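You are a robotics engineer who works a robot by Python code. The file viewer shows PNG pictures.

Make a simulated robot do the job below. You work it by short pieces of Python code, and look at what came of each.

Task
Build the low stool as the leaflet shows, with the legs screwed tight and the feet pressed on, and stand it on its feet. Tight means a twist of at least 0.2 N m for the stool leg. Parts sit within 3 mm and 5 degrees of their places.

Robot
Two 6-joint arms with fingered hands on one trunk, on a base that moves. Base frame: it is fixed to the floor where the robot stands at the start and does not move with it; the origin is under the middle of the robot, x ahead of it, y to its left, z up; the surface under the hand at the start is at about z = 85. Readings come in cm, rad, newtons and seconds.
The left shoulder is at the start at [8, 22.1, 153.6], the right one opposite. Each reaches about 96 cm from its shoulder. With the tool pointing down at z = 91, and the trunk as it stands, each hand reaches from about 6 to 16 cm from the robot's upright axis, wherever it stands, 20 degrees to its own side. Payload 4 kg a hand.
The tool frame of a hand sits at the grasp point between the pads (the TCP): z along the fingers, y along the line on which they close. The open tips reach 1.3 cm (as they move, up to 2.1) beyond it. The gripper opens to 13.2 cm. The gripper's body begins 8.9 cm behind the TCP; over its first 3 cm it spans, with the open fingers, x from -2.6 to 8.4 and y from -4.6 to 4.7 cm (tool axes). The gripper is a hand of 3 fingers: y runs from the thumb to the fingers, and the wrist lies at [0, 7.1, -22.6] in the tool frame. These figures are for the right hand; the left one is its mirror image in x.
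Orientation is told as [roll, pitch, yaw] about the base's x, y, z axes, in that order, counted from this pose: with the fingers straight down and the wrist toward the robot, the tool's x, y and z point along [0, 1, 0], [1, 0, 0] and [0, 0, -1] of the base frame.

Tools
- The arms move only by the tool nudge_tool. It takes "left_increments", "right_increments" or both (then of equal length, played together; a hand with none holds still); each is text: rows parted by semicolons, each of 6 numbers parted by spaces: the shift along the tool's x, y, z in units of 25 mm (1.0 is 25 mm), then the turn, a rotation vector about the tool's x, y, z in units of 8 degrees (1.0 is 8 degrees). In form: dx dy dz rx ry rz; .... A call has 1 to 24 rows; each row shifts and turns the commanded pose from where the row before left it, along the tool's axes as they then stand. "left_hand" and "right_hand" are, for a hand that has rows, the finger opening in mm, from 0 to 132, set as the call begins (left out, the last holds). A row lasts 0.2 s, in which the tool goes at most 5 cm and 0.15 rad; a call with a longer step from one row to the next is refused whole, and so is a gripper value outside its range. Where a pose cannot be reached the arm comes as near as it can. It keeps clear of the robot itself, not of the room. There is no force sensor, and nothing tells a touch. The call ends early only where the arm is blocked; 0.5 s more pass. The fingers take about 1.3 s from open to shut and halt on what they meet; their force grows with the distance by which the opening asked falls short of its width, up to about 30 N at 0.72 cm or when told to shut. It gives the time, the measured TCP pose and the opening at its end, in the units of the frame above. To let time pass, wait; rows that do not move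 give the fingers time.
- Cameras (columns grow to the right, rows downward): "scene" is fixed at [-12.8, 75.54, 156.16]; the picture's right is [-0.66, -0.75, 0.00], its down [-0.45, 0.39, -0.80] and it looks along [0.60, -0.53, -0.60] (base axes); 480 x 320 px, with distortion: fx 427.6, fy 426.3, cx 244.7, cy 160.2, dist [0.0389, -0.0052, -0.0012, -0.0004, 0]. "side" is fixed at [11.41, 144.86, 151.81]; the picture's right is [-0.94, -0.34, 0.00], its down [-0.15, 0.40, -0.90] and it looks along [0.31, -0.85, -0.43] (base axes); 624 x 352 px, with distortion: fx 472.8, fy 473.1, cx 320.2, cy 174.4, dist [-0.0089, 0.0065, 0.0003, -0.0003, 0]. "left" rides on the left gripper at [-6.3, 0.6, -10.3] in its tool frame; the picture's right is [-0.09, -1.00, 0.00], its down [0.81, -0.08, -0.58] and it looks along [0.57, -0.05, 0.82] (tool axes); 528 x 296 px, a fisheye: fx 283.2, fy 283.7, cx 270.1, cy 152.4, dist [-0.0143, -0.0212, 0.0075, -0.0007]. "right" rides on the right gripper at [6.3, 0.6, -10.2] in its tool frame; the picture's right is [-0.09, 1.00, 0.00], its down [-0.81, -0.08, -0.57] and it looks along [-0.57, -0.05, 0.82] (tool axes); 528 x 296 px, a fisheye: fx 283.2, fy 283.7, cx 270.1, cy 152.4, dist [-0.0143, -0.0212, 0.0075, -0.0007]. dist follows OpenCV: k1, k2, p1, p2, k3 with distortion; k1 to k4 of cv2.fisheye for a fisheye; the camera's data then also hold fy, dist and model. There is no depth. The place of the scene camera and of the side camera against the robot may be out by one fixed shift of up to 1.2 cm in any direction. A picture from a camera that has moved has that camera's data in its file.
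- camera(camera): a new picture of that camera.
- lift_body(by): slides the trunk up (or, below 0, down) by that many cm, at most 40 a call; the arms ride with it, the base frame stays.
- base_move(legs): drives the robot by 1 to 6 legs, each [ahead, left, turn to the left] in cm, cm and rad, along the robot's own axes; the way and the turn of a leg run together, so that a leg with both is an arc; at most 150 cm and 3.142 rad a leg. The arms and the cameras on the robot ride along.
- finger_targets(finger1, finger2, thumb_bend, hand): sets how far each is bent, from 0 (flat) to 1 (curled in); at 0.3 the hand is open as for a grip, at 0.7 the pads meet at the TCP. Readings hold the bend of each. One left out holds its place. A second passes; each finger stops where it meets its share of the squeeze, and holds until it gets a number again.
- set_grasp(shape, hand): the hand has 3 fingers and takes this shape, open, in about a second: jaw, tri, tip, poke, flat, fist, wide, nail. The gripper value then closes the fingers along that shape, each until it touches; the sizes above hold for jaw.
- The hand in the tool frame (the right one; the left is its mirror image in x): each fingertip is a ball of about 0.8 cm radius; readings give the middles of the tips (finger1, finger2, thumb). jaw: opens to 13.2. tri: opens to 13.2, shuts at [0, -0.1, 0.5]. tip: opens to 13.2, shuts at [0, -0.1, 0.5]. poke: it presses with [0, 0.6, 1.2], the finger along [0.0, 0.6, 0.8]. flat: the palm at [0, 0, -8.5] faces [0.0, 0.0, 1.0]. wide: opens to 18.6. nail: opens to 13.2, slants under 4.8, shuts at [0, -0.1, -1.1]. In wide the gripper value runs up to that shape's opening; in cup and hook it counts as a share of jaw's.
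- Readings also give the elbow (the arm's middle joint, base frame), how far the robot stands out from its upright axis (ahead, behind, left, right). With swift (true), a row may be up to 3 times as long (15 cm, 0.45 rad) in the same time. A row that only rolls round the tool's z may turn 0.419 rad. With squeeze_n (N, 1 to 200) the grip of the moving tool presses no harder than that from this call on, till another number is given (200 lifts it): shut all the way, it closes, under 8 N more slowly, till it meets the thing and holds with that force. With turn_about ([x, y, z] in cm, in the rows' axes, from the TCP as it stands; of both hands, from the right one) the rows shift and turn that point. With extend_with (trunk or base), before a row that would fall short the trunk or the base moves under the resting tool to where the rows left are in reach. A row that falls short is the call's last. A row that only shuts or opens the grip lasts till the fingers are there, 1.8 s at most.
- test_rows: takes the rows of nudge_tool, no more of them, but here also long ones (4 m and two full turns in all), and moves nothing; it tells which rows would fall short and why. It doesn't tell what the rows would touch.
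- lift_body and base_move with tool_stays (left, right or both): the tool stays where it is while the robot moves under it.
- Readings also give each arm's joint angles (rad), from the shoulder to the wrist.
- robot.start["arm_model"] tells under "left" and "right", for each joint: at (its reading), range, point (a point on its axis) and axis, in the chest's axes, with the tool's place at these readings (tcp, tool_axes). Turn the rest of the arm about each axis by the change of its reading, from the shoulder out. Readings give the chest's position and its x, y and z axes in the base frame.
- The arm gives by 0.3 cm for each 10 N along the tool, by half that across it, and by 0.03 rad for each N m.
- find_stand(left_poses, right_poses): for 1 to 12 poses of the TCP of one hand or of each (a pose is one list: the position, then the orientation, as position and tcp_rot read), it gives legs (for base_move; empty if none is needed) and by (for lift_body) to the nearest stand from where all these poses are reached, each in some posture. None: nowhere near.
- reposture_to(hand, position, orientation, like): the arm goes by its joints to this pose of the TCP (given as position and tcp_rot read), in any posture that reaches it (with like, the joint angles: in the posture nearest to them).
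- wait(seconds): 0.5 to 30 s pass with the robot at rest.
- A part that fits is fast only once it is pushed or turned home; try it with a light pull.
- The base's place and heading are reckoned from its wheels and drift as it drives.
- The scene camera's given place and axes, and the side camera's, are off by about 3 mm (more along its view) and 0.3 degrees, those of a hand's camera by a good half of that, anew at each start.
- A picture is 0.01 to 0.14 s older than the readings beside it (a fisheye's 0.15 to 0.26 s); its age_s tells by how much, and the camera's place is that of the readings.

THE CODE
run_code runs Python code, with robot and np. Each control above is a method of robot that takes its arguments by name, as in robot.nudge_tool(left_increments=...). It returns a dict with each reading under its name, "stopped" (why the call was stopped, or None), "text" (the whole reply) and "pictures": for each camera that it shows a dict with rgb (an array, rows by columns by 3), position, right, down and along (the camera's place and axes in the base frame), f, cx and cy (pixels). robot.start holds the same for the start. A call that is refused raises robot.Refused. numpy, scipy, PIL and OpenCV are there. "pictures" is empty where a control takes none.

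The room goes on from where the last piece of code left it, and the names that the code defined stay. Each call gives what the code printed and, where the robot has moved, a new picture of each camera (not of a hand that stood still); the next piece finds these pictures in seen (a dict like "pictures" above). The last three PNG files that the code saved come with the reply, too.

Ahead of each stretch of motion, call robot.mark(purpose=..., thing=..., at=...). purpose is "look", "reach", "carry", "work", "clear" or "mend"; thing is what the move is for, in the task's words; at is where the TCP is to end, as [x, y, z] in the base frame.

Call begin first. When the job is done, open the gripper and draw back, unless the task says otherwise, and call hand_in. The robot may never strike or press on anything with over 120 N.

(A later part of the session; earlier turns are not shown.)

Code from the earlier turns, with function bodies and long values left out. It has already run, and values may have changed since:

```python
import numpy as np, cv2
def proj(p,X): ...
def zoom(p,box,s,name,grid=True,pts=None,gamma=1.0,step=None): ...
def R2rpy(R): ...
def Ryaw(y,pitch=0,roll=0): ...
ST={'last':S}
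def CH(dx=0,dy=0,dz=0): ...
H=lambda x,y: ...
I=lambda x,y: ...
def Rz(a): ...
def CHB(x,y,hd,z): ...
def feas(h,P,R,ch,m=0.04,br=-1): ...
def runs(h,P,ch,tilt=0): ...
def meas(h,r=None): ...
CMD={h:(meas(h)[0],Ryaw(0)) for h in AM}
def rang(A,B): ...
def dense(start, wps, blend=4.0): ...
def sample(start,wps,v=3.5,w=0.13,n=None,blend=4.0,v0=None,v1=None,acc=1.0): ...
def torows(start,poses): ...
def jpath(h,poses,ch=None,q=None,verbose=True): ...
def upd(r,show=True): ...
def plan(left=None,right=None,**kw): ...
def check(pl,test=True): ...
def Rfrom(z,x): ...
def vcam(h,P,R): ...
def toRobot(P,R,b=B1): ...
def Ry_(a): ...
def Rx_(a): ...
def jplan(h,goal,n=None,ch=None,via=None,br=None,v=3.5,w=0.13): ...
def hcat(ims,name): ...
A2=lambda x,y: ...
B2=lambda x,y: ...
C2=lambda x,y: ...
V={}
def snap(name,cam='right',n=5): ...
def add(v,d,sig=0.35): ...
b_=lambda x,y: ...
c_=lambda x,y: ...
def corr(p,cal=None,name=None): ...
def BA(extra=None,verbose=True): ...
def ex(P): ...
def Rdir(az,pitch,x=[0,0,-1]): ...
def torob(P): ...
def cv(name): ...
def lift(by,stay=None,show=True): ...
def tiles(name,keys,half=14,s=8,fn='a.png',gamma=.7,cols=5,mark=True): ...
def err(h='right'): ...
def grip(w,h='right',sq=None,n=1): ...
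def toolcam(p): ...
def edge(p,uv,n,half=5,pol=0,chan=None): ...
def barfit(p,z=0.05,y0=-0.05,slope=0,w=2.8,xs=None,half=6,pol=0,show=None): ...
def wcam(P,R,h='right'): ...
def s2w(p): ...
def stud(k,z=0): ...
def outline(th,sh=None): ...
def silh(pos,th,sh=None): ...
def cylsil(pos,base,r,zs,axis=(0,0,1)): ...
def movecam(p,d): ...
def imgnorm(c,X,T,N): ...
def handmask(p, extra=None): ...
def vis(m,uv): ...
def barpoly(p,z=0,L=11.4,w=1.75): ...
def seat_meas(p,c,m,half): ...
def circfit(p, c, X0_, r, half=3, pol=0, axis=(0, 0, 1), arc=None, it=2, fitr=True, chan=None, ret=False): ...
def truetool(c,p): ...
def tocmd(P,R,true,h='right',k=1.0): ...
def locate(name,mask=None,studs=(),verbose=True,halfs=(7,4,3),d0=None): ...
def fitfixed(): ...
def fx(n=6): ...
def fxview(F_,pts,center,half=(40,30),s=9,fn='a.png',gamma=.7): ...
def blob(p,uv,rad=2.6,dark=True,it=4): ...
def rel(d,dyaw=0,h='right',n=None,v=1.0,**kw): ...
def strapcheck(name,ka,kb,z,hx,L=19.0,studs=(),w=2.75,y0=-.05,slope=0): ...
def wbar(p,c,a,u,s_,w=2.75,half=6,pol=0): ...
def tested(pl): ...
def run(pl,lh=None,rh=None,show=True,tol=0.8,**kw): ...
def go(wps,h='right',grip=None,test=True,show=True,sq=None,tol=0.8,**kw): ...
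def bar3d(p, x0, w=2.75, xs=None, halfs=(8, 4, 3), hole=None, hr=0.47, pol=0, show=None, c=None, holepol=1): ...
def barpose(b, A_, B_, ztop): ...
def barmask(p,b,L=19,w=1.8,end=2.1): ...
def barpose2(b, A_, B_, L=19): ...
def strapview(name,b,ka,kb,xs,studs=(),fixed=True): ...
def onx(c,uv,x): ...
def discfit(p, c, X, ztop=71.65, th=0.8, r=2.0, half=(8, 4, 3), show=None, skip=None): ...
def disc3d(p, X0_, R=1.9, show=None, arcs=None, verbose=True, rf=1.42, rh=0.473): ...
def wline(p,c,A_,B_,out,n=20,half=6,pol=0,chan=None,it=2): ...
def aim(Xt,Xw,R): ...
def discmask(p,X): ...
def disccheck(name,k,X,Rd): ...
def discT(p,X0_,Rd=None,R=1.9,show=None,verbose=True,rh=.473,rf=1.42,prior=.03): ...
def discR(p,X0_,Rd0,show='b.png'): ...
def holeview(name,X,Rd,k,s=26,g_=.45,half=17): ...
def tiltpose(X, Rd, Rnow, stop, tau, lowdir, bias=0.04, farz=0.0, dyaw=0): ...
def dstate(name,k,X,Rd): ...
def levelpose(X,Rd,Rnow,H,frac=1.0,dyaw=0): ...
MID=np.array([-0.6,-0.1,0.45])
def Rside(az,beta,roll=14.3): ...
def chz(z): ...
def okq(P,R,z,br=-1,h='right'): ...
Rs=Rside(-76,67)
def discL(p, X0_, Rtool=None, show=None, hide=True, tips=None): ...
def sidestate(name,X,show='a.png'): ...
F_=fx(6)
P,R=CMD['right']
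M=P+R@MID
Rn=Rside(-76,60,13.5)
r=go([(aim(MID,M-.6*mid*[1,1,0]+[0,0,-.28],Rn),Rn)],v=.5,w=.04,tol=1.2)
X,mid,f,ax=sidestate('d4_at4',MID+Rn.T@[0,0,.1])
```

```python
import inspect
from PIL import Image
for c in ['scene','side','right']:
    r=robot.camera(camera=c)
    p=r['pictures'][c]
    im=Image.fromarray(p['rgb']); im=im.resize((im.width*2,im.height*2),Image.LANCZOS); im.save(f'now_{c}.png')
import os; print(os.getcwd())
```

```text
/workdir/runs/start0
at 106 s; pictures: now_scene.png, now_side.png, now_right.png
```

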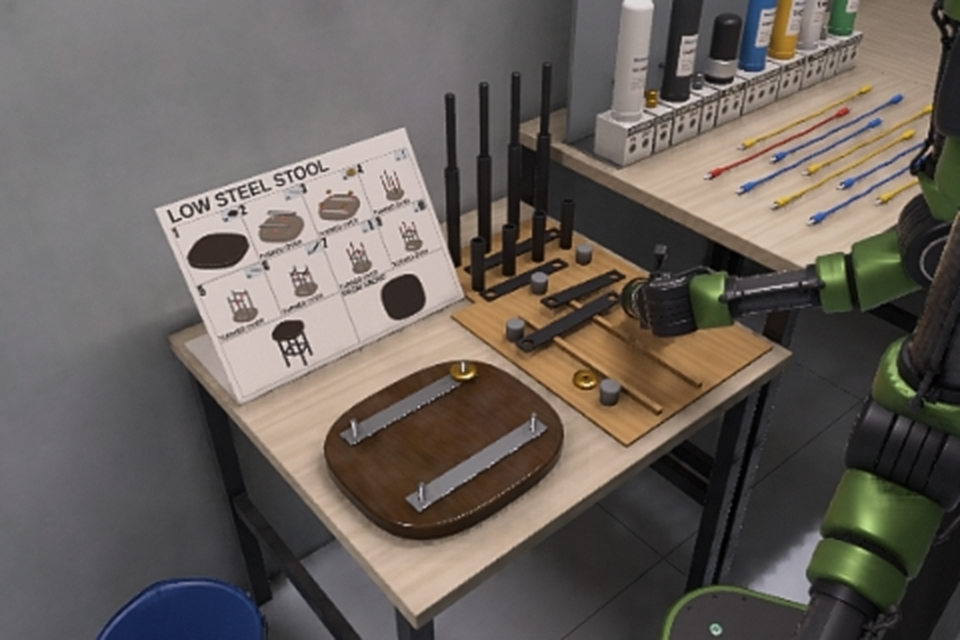

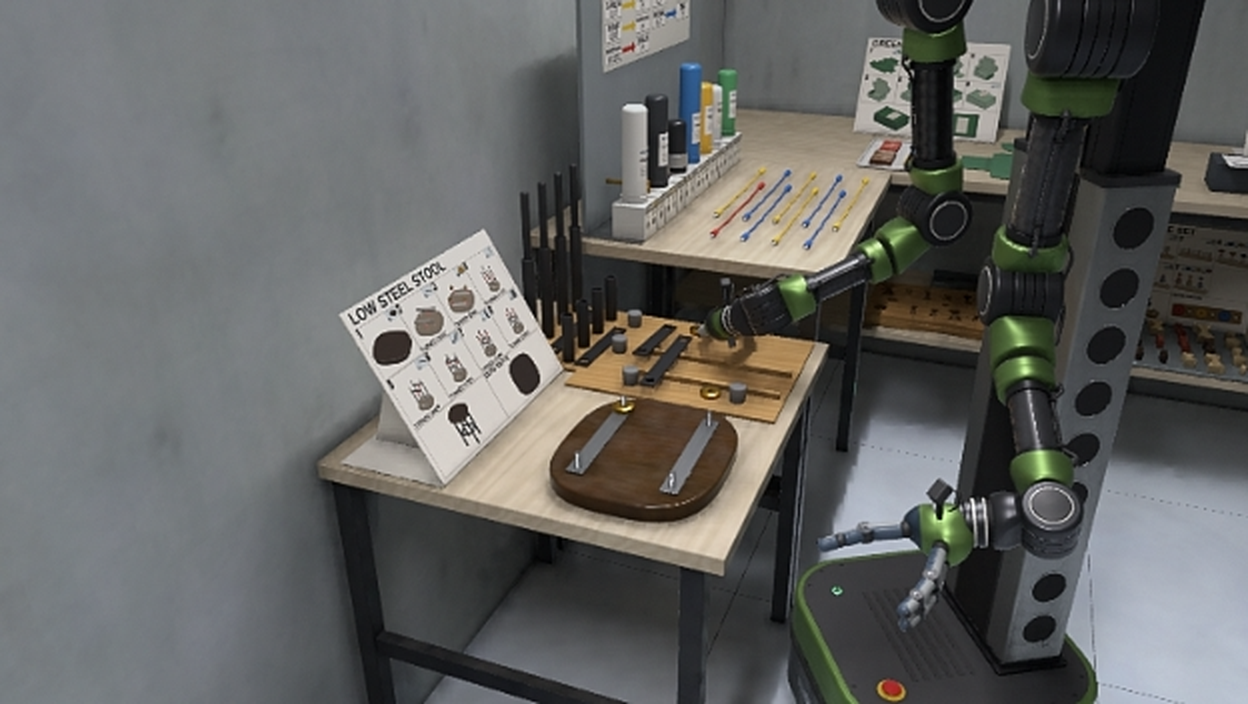

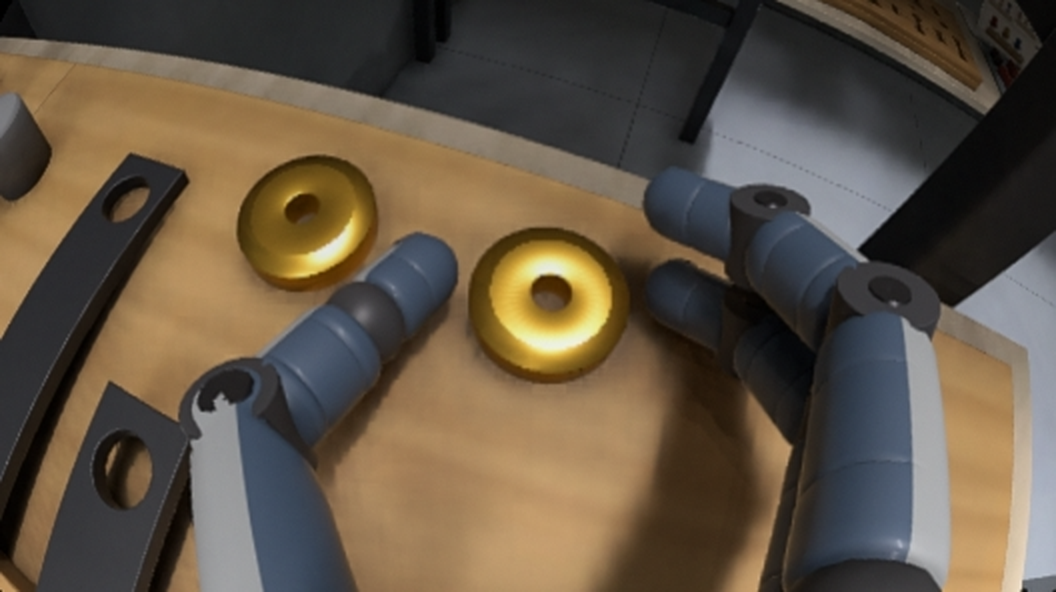

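```python
for k,p in V.items():
    t=p.get('tcp')
    print(k,p.get('cam'),None if t is None else (np.round(t[0],2),np.round(np.degrees(R2rpy(t[1])),1)), p.get('tips'))
import glob
print(sorted(glob.glob('*.png'),key=os.path.getmtime))
```

```text
tray right (array([ 49.8 , -12.84,  92.17]), array([ -5.8,   1.5, 101.9])) None
scene scene None None
side side None None
pre_r right None None
pre_l0 left None None
g1_hi right (array([56.18, -7.6 , 96.14]), array([  0.2,   0.1, 178.5])) None
g1_lo right (array([56.18, -7.59, 80.17]), array([  0.2,   0.2, 178.5])) None
g1_at right (array([56.26, -7.77, 72.6 ]), array([  0.3,   0.1, 178.5])) None
g1_grip right (array([56.28, -7.78, 72.58]), array([  0.3,   0.1, 178.5])) None
g1_pre right (array([57.02, 14.89, 81.87]), array([  0.3,  -0.2, 179.6])) None
g1_hov right (array([61.8 , 24.22, 76.73]), array([  0. ,   0.1, 179.3])) None
g1_h2 right (array([61.55, 23.94, 76.69]), array([  0. ,   0.1, 179.3])) None
g1_h3 right (array([61.55, 24.06, 75.71]), array([  0. ,   0.1, 179.5])) None
g1_rel right (array([61.54, 23.99, 74.48]), array([  0. ,   0.1, 179.5])) None
g2_pre right (array([ 44.13, -15.36,  77.15]), array([  -0.1,    0. , -171.8])) None
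g2_at right (array([ 45.71, -15.89,  72.35]), array([  -0.1,   -0.1, -177.1])) None
g2_grip right (array([ 45.71, -15.89,  72.31]), array([  -0.1,   -0.2, -177.1])) None
g2_hov right (array([46.67, 27.89, 77.86]), array([  4.9,   1. , 168.9])) None
g2_h2 right (array([46.57, 27.88, 76.89]), array([ 10. ,   1.4, 172.1])) None
g2_h3 right (array([46.69, 27.82, 75.73]), array([ 12.3,   1.4, 172.7])) None
g2_rel right (array([46.53, 27.81, 77.99]), array([ 12. ,   1.3, 172.6])) None
pre_r0 right None None
d1_pre right (array([71.54, -0.25, 76.22]), array([  0.1,   0. , 114.7])) None
d1_at right (array([71.69, -0.03, 70.69]), array([ -0.1,   0.2, 114.7])) None
d1_grip right (array([71.91, -0.05, 70.57]), array([ -0.1,   0.5, 114.7])) None
d1_up right (array([71.55,  0.32, 75.19]), array([  0.1,   0.1, 114.7])) None
d1_at2 right (array([71.9 , -0.39, 72.17]), array([  0.1,   0.2, 114.7])) None
d1_grip2 right (array([71.99, -0.46, 72.29]), array([ -0.1,  -0.6, 114.4])) None
d1_grip3 right (array([71.99, -0.46, 72.29]), array([ -0.1,  -0.6, 114.4])) None
d1_up2 right (array([71.98, -0.38, 73.17]), array([  0. ,  -1.3, 114.5])) None
d1_at3 right (array([72.47, -0.94, 72.18]), array([  0. ,  -1. , 114.6])) None
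d1_grip4 right (array([72.58, -1.03, 72.11]), array([ -0. ,  -1.1, 114.6])) None
d1_up3 right (array([72.28, -0.92, 73.02]), array([  0.1,  -2. , 115. ])) None
d1_up4 right (array([72.28, -0.92, 73.02]), array([  0.1,  -2. , 115. ])) None
d1_cor right (array([76.69,  3.74, 72.14]), array([  0. ,  -1.3, 122.6])) None
d1_c2 right (array([76.71,  3.87, 71.84]), array([  0.2,  -1.4, 120.7])) None
d1_c3 right (array([76.72,  3.87, 71.81]), array([  0.2,  -1.4, 120.7])) None
d1_hov right (array([62.15, 14.99, 77.77]), array([  0.2,  -1.3, 120.7])) None
d1_h2 right (array([61.9 , 14.99, 77.18]), array([  0.1,  -1.3, 120.7])) None
d1_h3 right (array([61.89, 14.74, 77.14]), array([  0.2,  -1.3, 120.7])) None
d1_h4 right (array([61.94, 14.54, 76.02]), array([  0.2,  -1.3, 120.7])) None
d1_h5 right (array([61.85, 14.93, 76.01]), array([ 21.9,   3.2, 137.2])) None
d1_h6 right (array([61.82, 15.07, 75.51]), array([ 29.6,   5.3, 157.4])) None
d1_rel right (array([60.59, 13.72, 79.46]), array([ 15.2,   2.9, 159.8])) None
d4_pre right (array([ 53.83, -24.89,  75.46]), array([  66.1,  -13.4, -161.7])) None
d4_at right (array([ 54.18, -24.92,  72.47]), array([  66.4,  -13.4, -161.8])) None
d4_press right (array([ 54.42, -24.8 ,  72.57]), array([  67.1,  -12.2, -161.9])) None
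d4_at3 right (array([ 54.24, -24.9 ,  72.49]), array([  66.6,  -12.9, -161.8])) None
d4_at4 right (array([ 54.2 , -25.07,  72.6 ]), array([  59.9,  -11.4, -160.4])) None
['b.png', 'c.png', 'a.png', 'now_scene.png', 'now_side.png', 'now_right.png']
at 106 s; pictures: none, as the robot has not moved
```

```python
ims=[zoom(V[k],(130,30,410,260),2.6,None,grid=False,gamma=.8) for k in ['d1_pre','d1_at','d1_grip','d1_up']]
hcat(ims[:2],'a.png');hcat(ims[2:],'b.png')
ims=[zoom(V[k],(130,30,410,260),2.6,None,grid=False,gamma=.8) for k in ['d1_grip2','d1_up2']]
hcat(ims,'c.png')
print(V['d1_grip'].keys())
```

```text
dict_keys(['position', 'right', 'down', 'along', 'f', 'cx', 'cy', 'fy', 'dist', 'model', 'age_s', 'rgb', 'f32', 'tcp', 'cam', 'q'])
at 106 s; pictures: a.png, b.png, c.png
```

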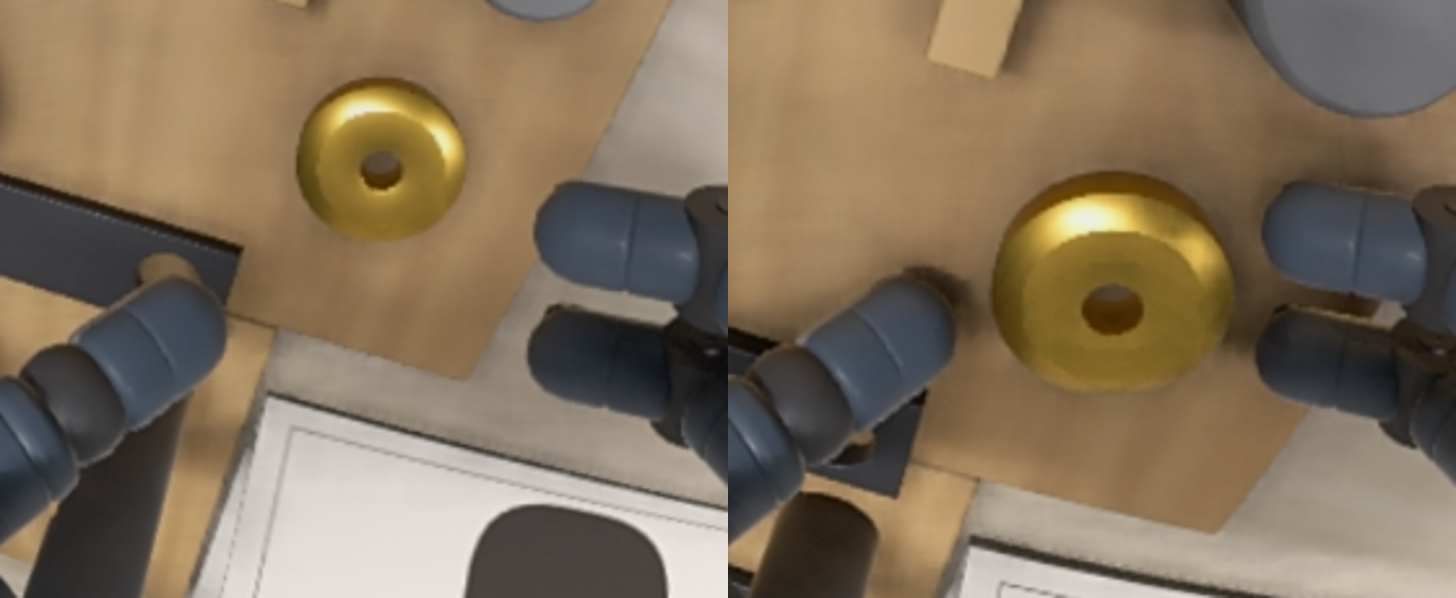

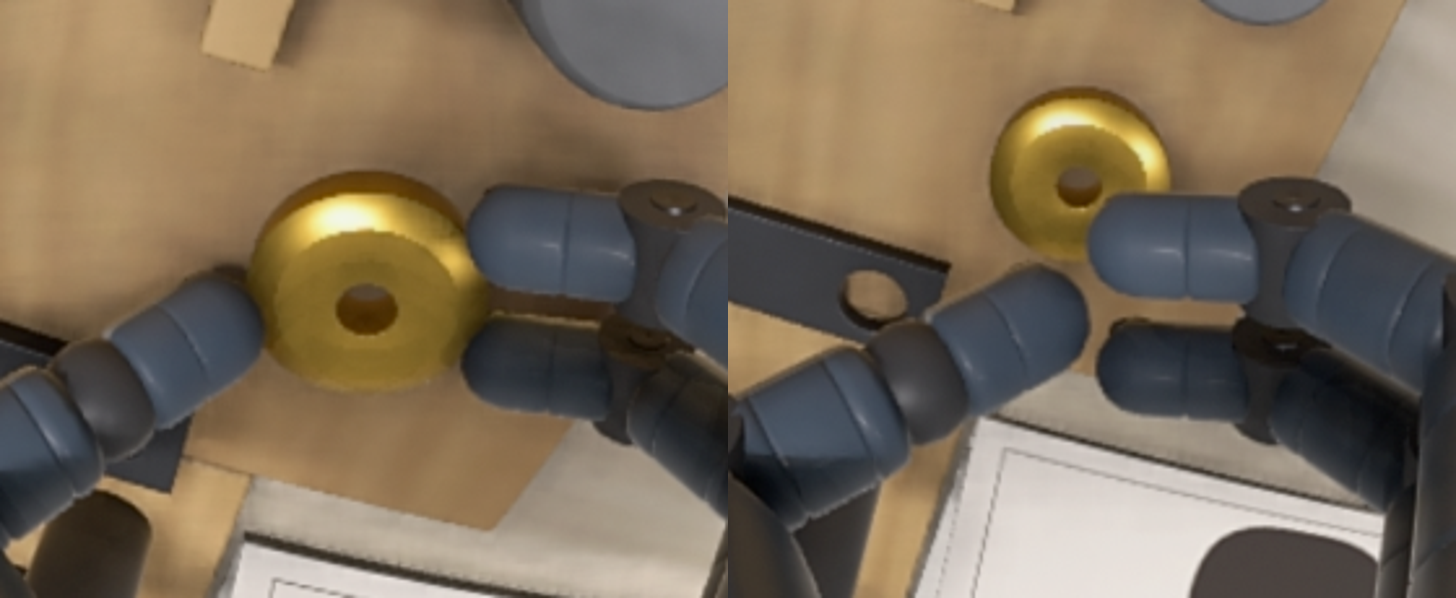

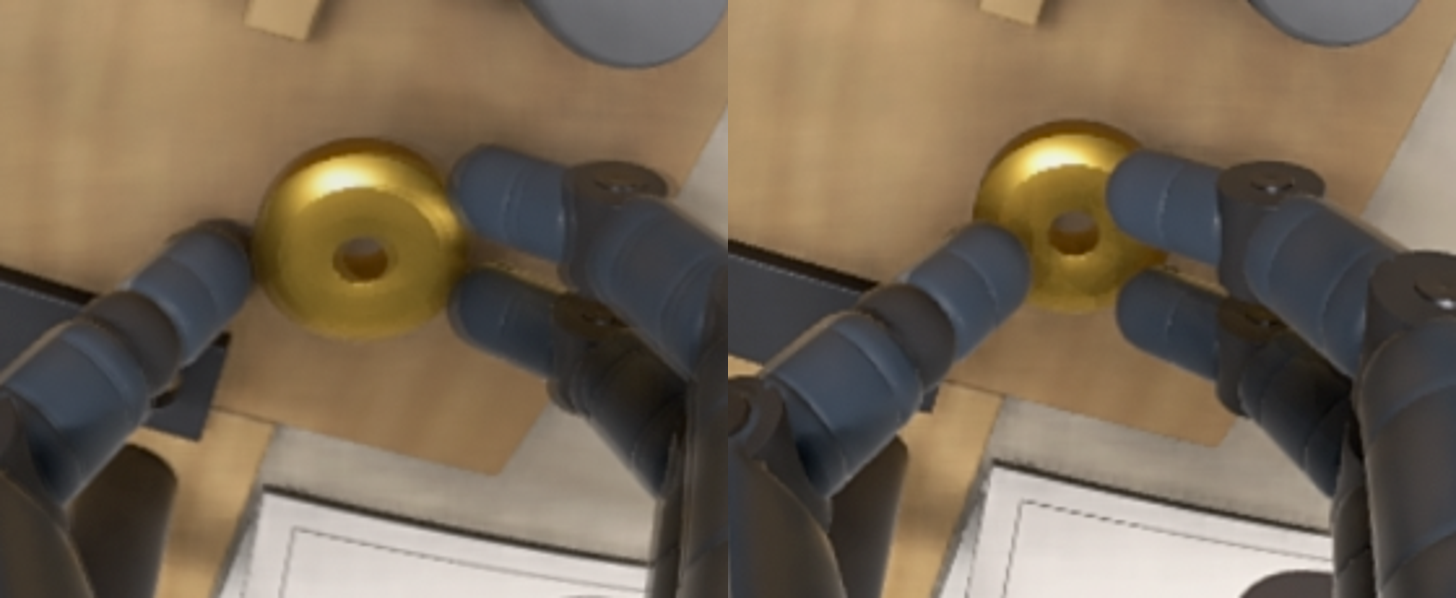

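```python
def crop(k,box,s,g=.55): return zoom(V[k],box,s,None,grid=False,gamma=g)
hcat([crop('d1_up',(215,110,335,210),6),crop('d1_pre',(325,80,425,200),5)],'a.png')
hcat([crop('d1_pre',(150,115,240,205),8),crop('d1_at',(150,115,240,205),8)],'b.png')
hcat([crop('d1_hov',(170,60,370,200),4),crop('d1_rel',(170,60,370,200),4)],'c.png')
```

```text
at 106 s; pictures: a.png, b.png, c.png
```

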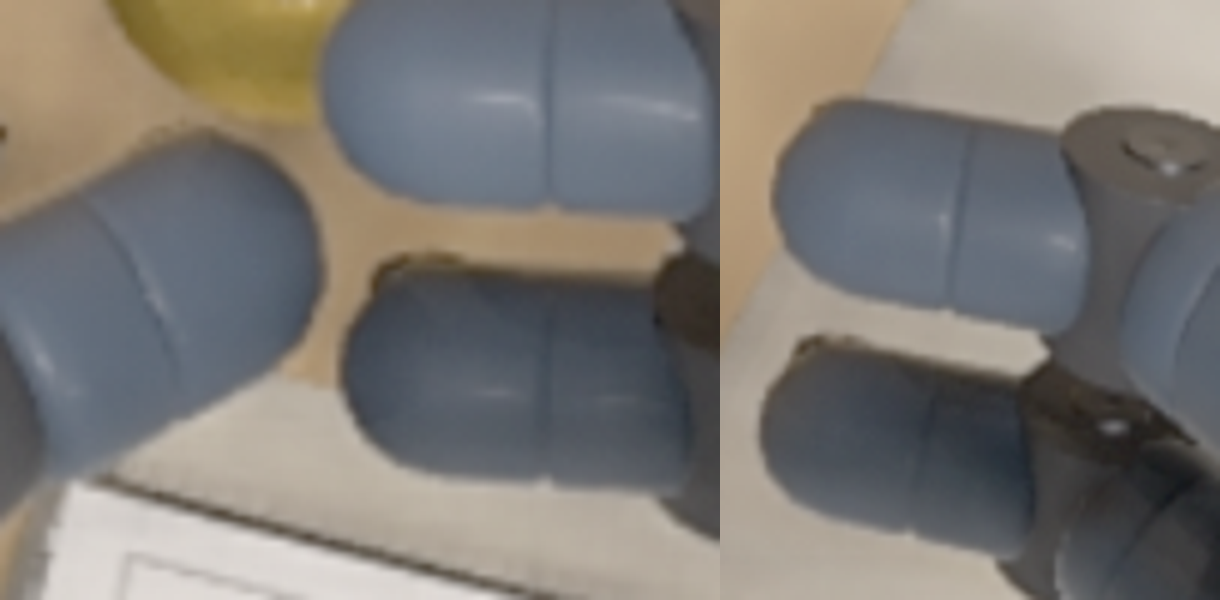

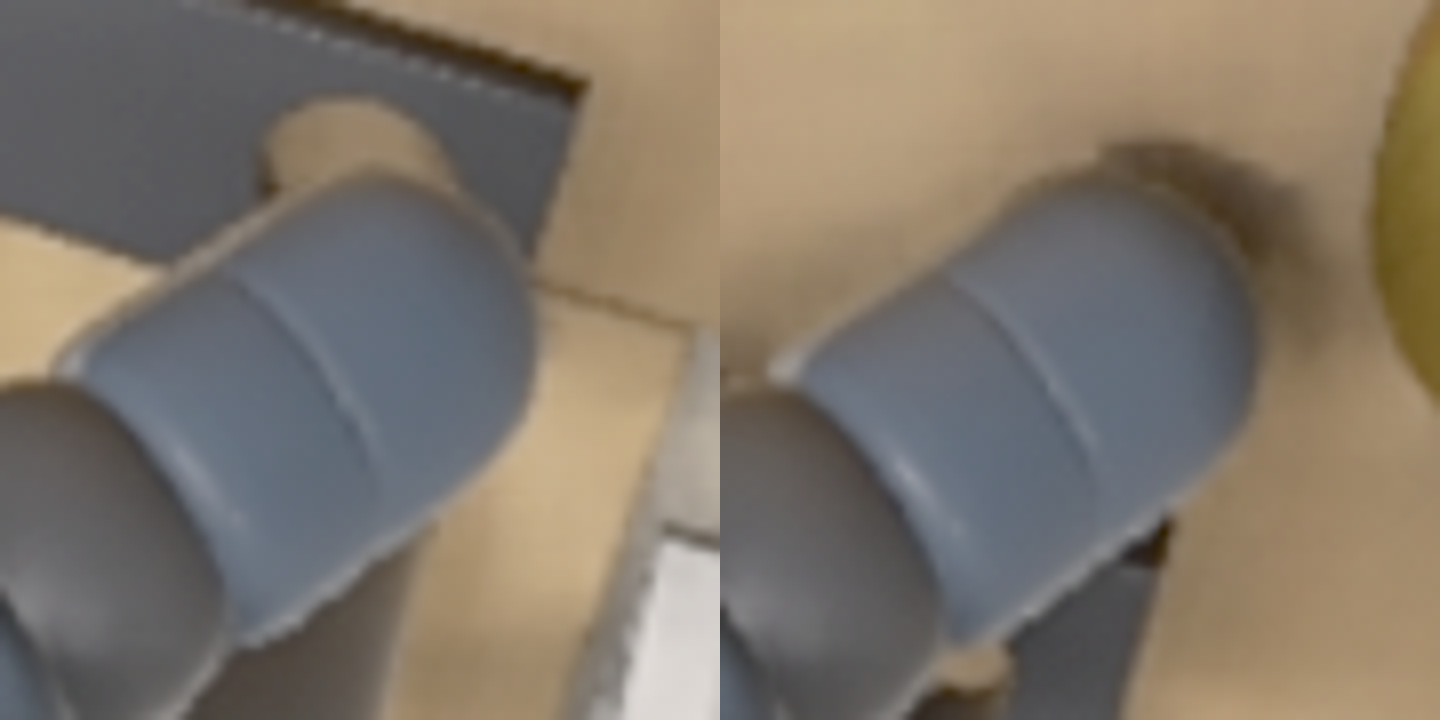

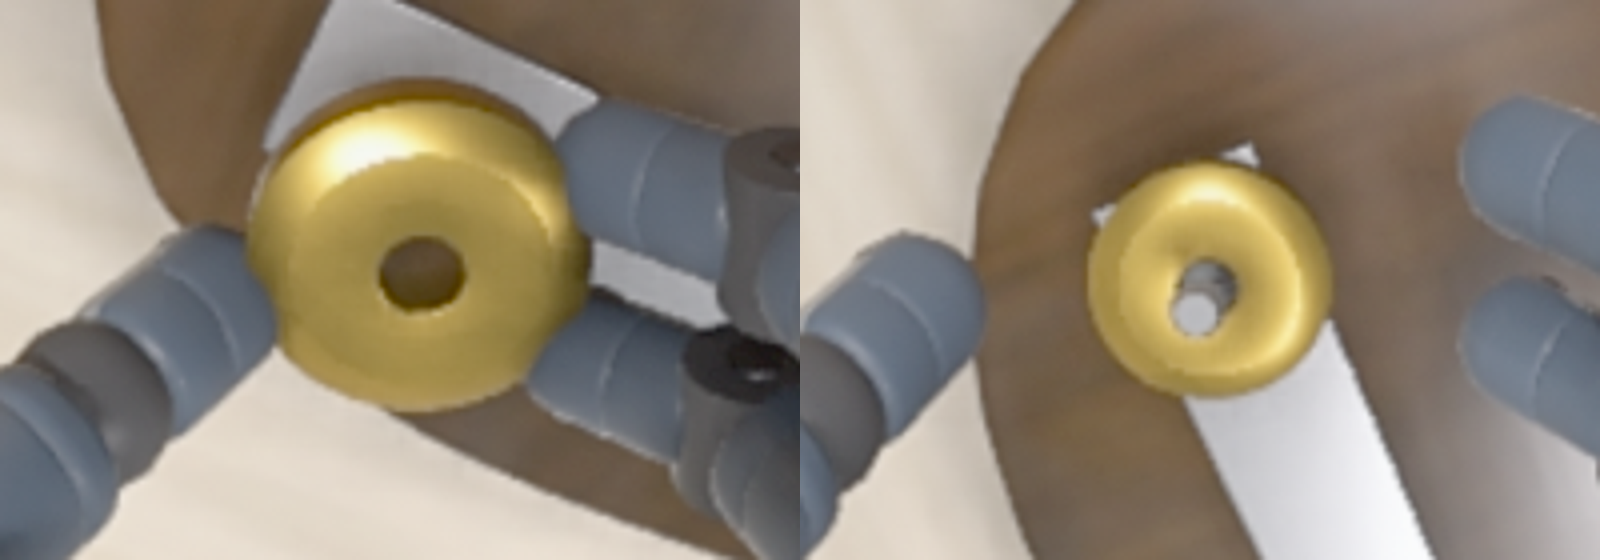

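```python
P,R=CMD['right']
robot.mark(purpose='mend',thing='disc',at=[float(x) for x in P+[0,0,.75]])
rel([0,0,.75],v=.75)
robot.mark(purpose='look',thing='disc',at=[float(x) for x in CMD['left'][0]])
r=robot.finger_targets(finger1=0.1,finger2=0.0,thumb_bend=0.82,hand='left');upd(r)
print(r['left_fingertips'],r['left_bend'],r['left_width'],r['left_shape'])
p=snap('L_curl','left');p['tips']=r['left_fingertips']
c=toolcam(p)
zoom(p,(100,20,450,296),3.5,'a.png',pts=proj(c,np.array(r['left_fingertips'],float)),gamma=.7)
```

```text
right [ 54.09 -24.93  72.97] [  59.24  -12.26 -160.31] err [-0.08  0.21  0.24] [-0.01  0.02 -0.18] w 4.52 chestz 137.82 t 106.8
left [16.85 49.95 77.49] [-76.09  -0.06 138.08] err [-0.15 -0.05  0.43] [ 0.1  -0.02  0.08] w 7.19 chestz 137.82 t 108.2
right [ 54.08 -25.1   72.76] [  59.19  -12.26 -160.31] err [-0.09  0.04  0.03] [ 0.04  0.04 -0.19] w 4.13 chestz 137.82 t 108.2
[[-1.24, 9.43, -0.64], [1.18, 10.18, -1.1], [0.02, 0.84, -0.52]] [0.11, 0.01, 0.81] 7.19 fingers
at 108 s; pictures: scene, left, side, a.png
```

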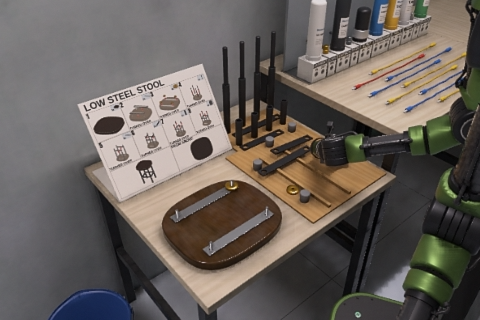

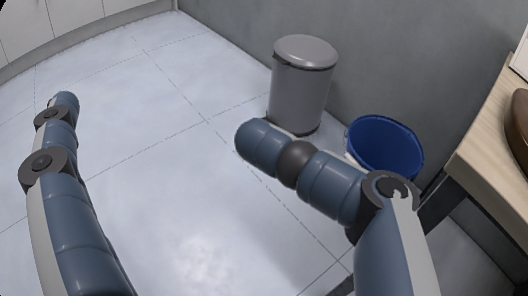

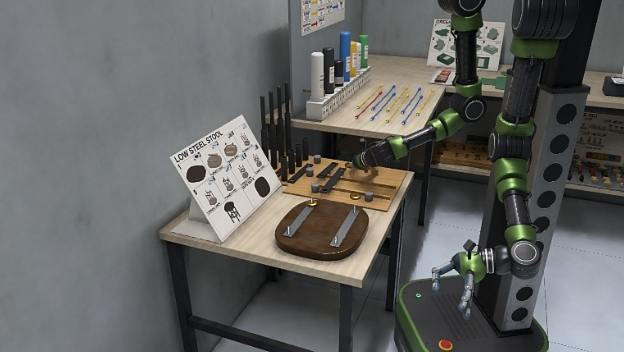

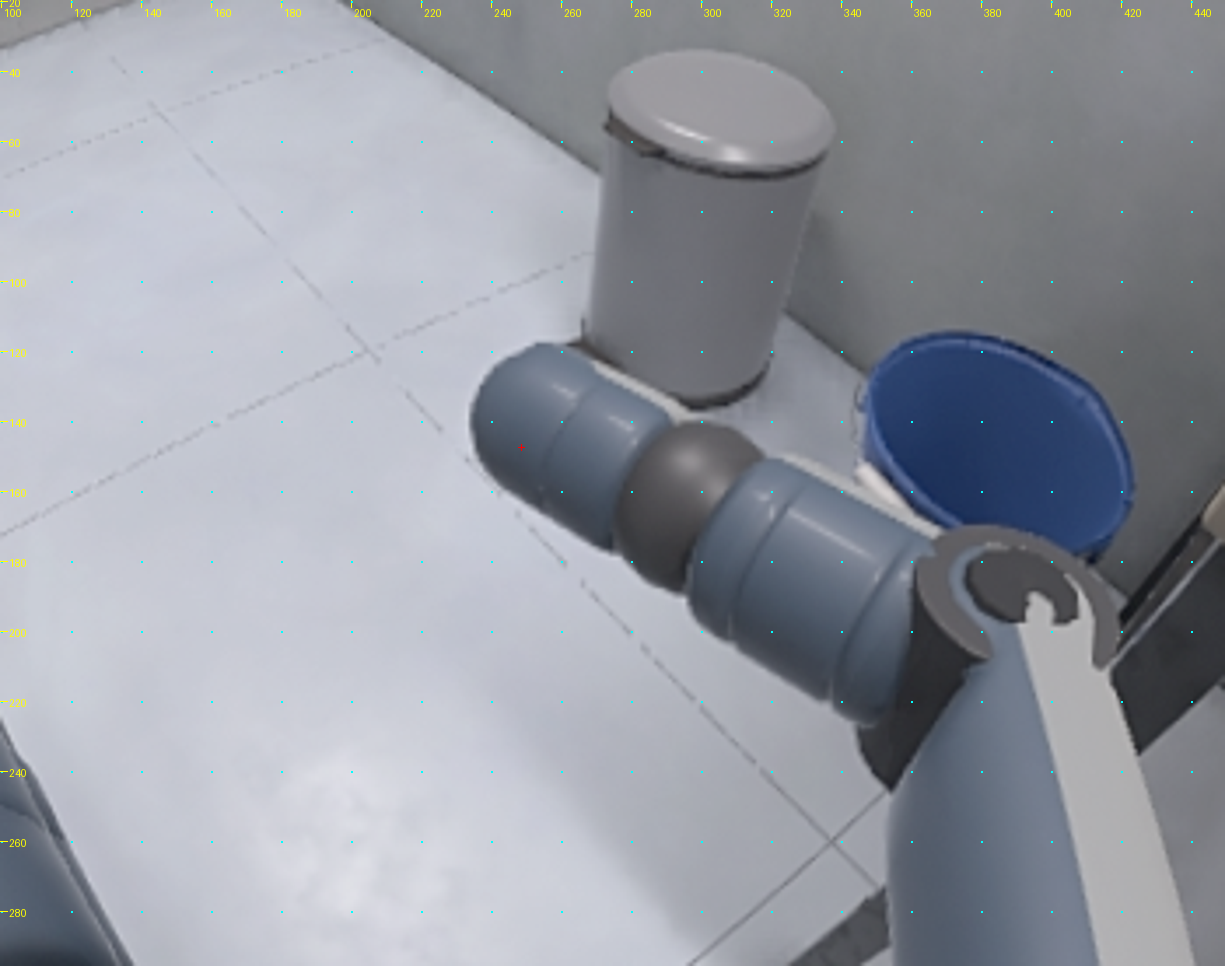

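```python
p=snap('d4_now');p['tips']=ST['last']['right_fingertips'];print(p['tips'])
hcat([zoom(V['d4_now'],(60,90,260,296),3.5,None,gamma=.7),zoom(V['d4_now'],(300,60,500,266),3.5,None,gamma=.7)],'a.png')
hcat([zoom(V['d1_rel'],(20,90,220,296),3.5,None,gamma=.7),zoom(V['d1_rel'],(328,60,528,266),3.5,None,gamma=.7)],'b.png')
hcat([zoom(V['d1_pre'],(40,90,240,296),3.5,None,gamma=.7),zoom(V['d1_pre'],(328,60,528,266),3.5,None,gamma=.7)],'c.png')
```

```text
[[1.24, 2.94, 0.52], [-1.23, 2.89, 0.49], [0.03, -3.16, 0.44]]
at 108 s; pictures: a.png, b.png, c.png
```

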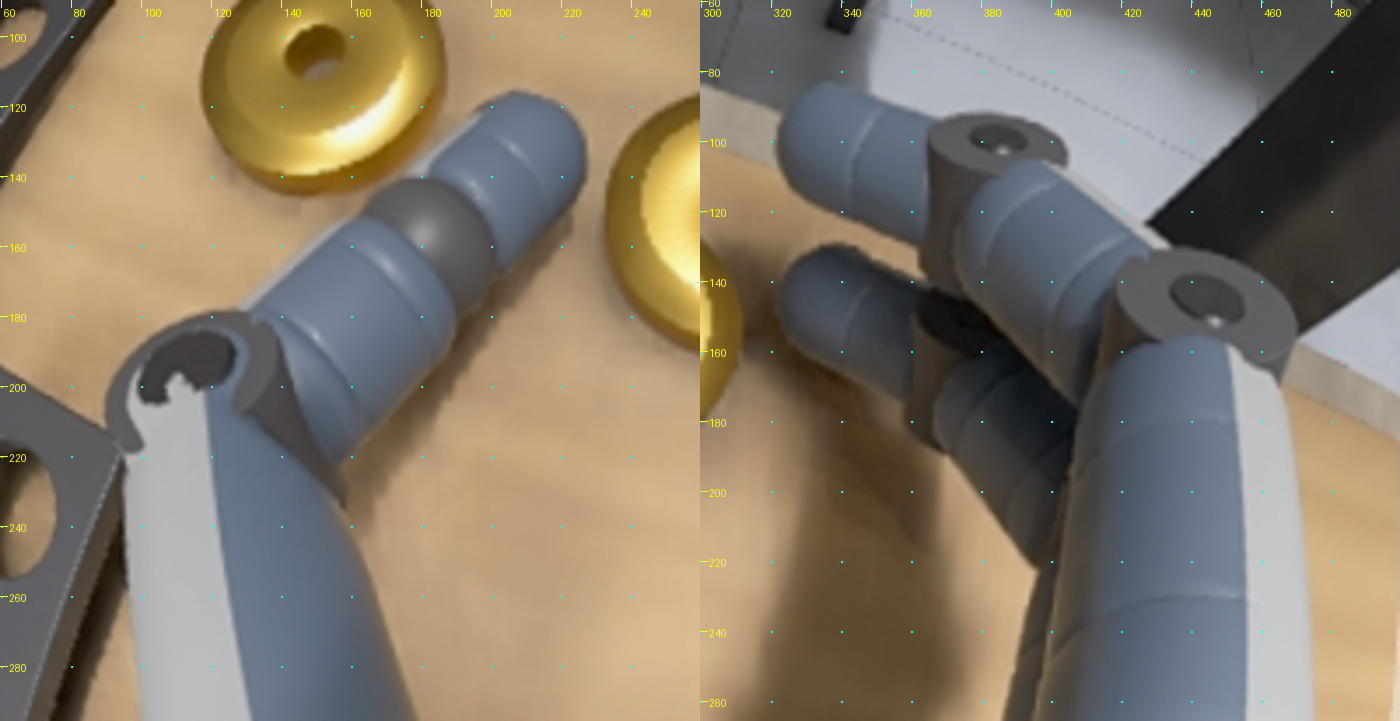

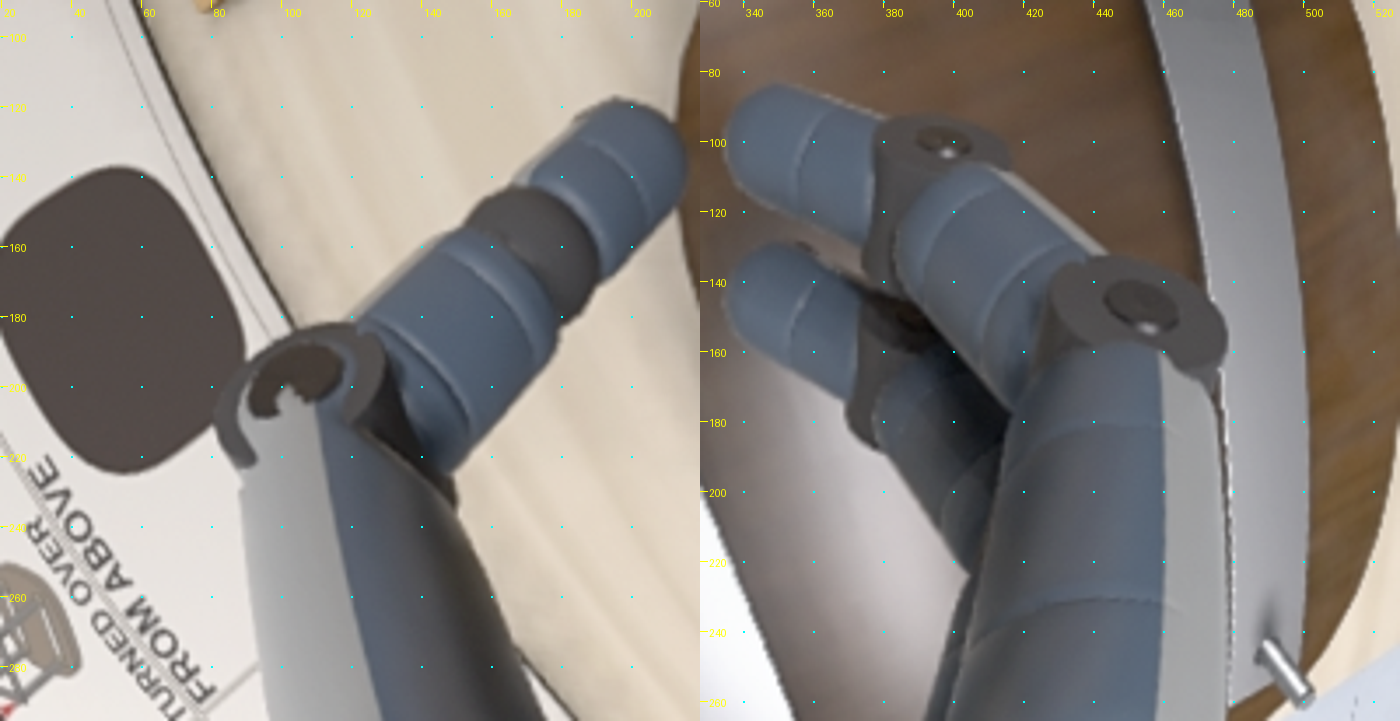

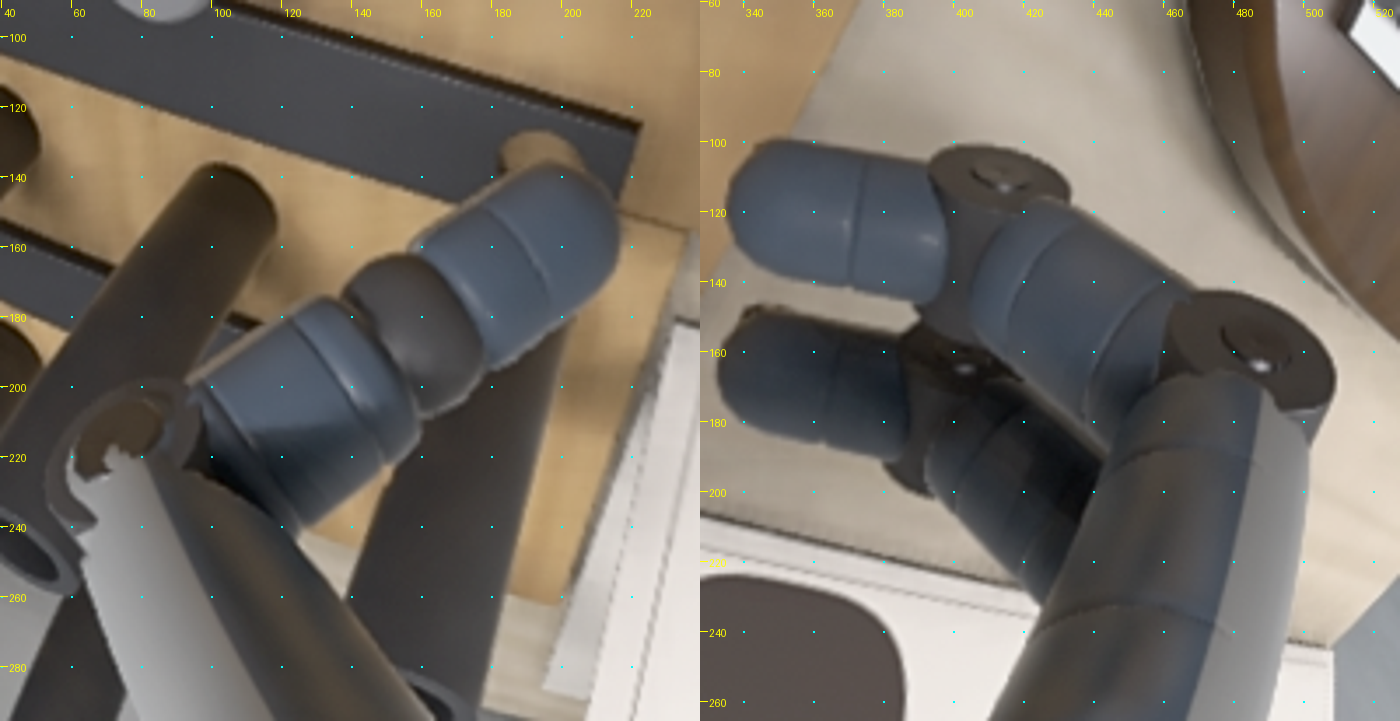

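```python
cR_=toolcam(V['d4_now']);cL_=toolcam(V['L_curl'])
print(cR_['position'],cL_['position'])
def th(a,b): return np.degrees(np.arctan2(abs(b[1]-a[1]),b[2]-a[2]))
for nm,c,sg,tip,ball,hub in [('jaw42',cR_,1,(208.5,134.5),(182,160),(112.5,194)),('rel',cR_,1,(196.5,137),(170.5,162.5),(104,198)),('nail48',cR_,1,(195,157.5),(158,185),(73.5,215)),('curl.81',cL_,-1,(255,139),(298,164.5),(391,188.5))]:
    T=onx(c,tip,0);B=onx(c,ball,0)
    out=[]
    for hx in (1.0,1.15):
        Hh=onx(c,hub,sg*hx);out.append((np.round(Hh[1:],2),round(th(Hh,T),1),round(np.linalg.norm((Hh-T)[1:]),2)))
    print(nm,np.round(T[1:],2),np.round(B[1:],2),round(th(B,T),1),out)
for nm,c,tip,dip,pip in [('jaw42',cR_,(339.5,101),(385,99.5),(444,144.5)),('rel',cR_,(352,101),(397,100),(453,146.5)),('nail48',cR_,(355,119),(413,110),(486,158))]:
    T=onx(c,tip,1.2);D_=onx(c,dip,2.05);P_=onx(c,pip,2.15)
    print(nm,np.round(T[1:],2),np.round(D_[1:],2),np.round(P_[1:],2),round(th(D_,T),1),round(th(P_,D_),1),np.linalg.norm((D_-T)[1:]),np.linalg.norm((D_-P_)[1:]))
zoom(V['L_curl'],(0,80,160,296),4,'a.png',gamma=.7,pts=proj(cL_,np.array(V['L_curl']['tips'],float)))
k='g1_hi';hcat([zoom(V['tray'],(0,60,200,296),3.5,None,gamma=.7),zoom(V['tray'],(328,60,528,296),3.5,None,gamma=.7)],'b.png')
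```

```text
[  6.37   0.41 -10.31] [-6.37  0.54 -9.9 ]
jaw42 [-3.03  0.56] [-3.83 -1.3 ] 23.6 [(array([-5.35, -4.36]), np.float64(25.3), np.float64(5.43)), (array([-5.19, -4.52]), np.float64(23.1), np.float64(5.52))]
rel [-3.58  0.43] [-4.33 -1.41] 22.0 [(array([-5.63, -4.55]), np.float64(22.4), np.float64(5.39)), (array([-5.46, -4.71]), np.float64(20.1), np.float64(5.47))]
nail48 [-3.28 -1.19] [-4.45 -2.81] 35.7 [(array([-6.62, -5.38]), np.float64(38.5), np.float64(5.36)), (array([-6.42, -5.52]), np.float64(35.9), np.float64(5.35))]
curl.81 [0.61 0.1 ] [-1.08 -1.45] 47.6 [(array([-3.8 , -3.71]), np.float64(49.1), np.float64(5.82)), (array([-3.67, -3.89]), np.float64(47.1), np.float64(5.85))]
jaw42 [2.87 0.45] [ 4.2  -1.36] [ 4.93 -4.55] 36.2 12.9 2.24685810687235 3.2718002557957364
rel [3.41 0.38] [ 4.66 -1.44] [ 5.19 -4.68] 34.5 9.2 2.2121401678767807 3.287147061183068
nail48 [ 3.13 -1.18] [ 4.96 -2.26] [ 6.06 -5.36] 59.4 19.6 2.123616935176012 3.2823895945229937
at 108 s; pictures: a.png, b.png
```

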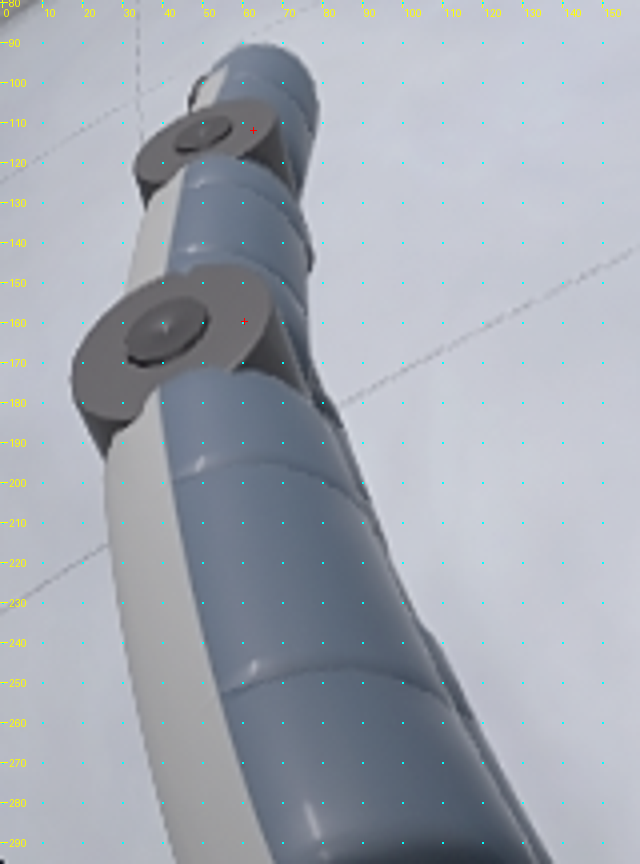

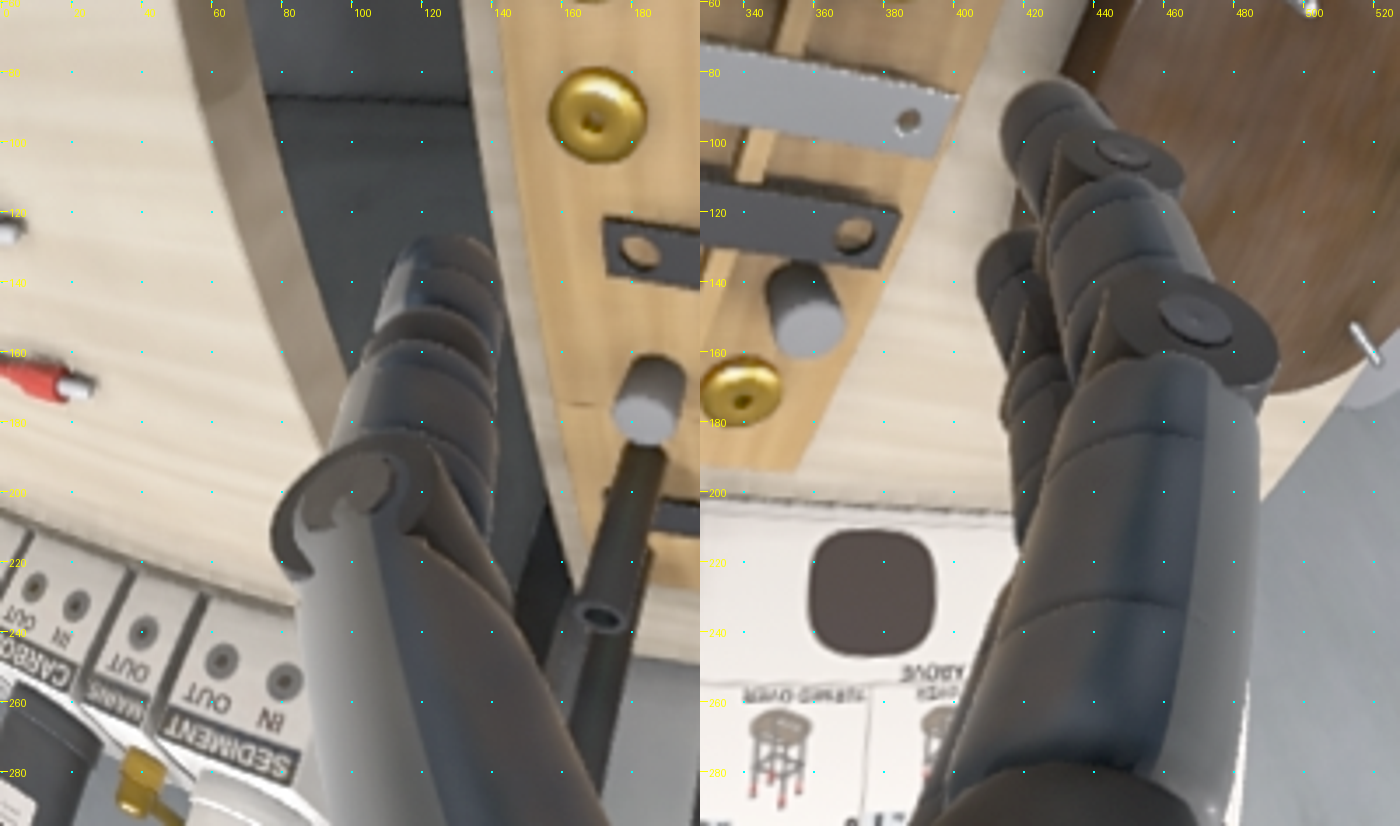

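```python
T=onx(cR_,(426,97),1.2);D_=onx(cR_,(448,102.5),2.05);P_=onx(cR_,(469,149),2.15);print('open finger',T[1:],D_[1:],P_[1:],th(D_,T))
T=onx(cR_,(127,142),0);B=onx(cR_,(122,165),0);Hh=onx(cR_,(100,199),1.12);print('open thumb',T[1:],B[1:],Hh[1:],th(Hh,T))
G=np.array([0,-3.2,0.])
X4=discL(V['d4_now'],[0,0,0.3]);P,R=meas('right');print('disc4',P+R@X4)
for nm,X in [('d4',(54.05,-25.1,71.5)),('d3',(60.55,-25.1,71.5)),('d2',(50.68,.07,71.5)),('NR',(46.67,14.78,76.7)),('NL',(46.73,33.78,76.7)),('FL',(61.73,33.72,76.7))]:
    for z in (137.8,145):
        ok=[y for y in range(-130,260,5) if okq(aim(G,X,Ryaw(y,11)),Ryaw(y,11),z) is not None]
        print(nm,z,runs(ok) if ok else None)
```

```text
open finger [7.16 0.55] [ 6.83 -1.74] [ 5.7  -4.87] 8.156838848497323
open thumb [-7.48  0.64] [-6.83 -1.34] [-5.65 -4.72] 18.875323901508857
disc in tool [-0.75 -0.07  0.38] med 0.38 n 48
disc4 [ 53.96 -25.08  71.93]
Traceback (most recent call last):
  File "code90", line 8, in <module>
    print(nm,z,runs(ok) if ok else None)
               ~~~~^^^^
TypeError: runs() missing 2 required positional arguments: 'P' and 'ch'
at 108 s; pictures: none, as the robot has not moved
```

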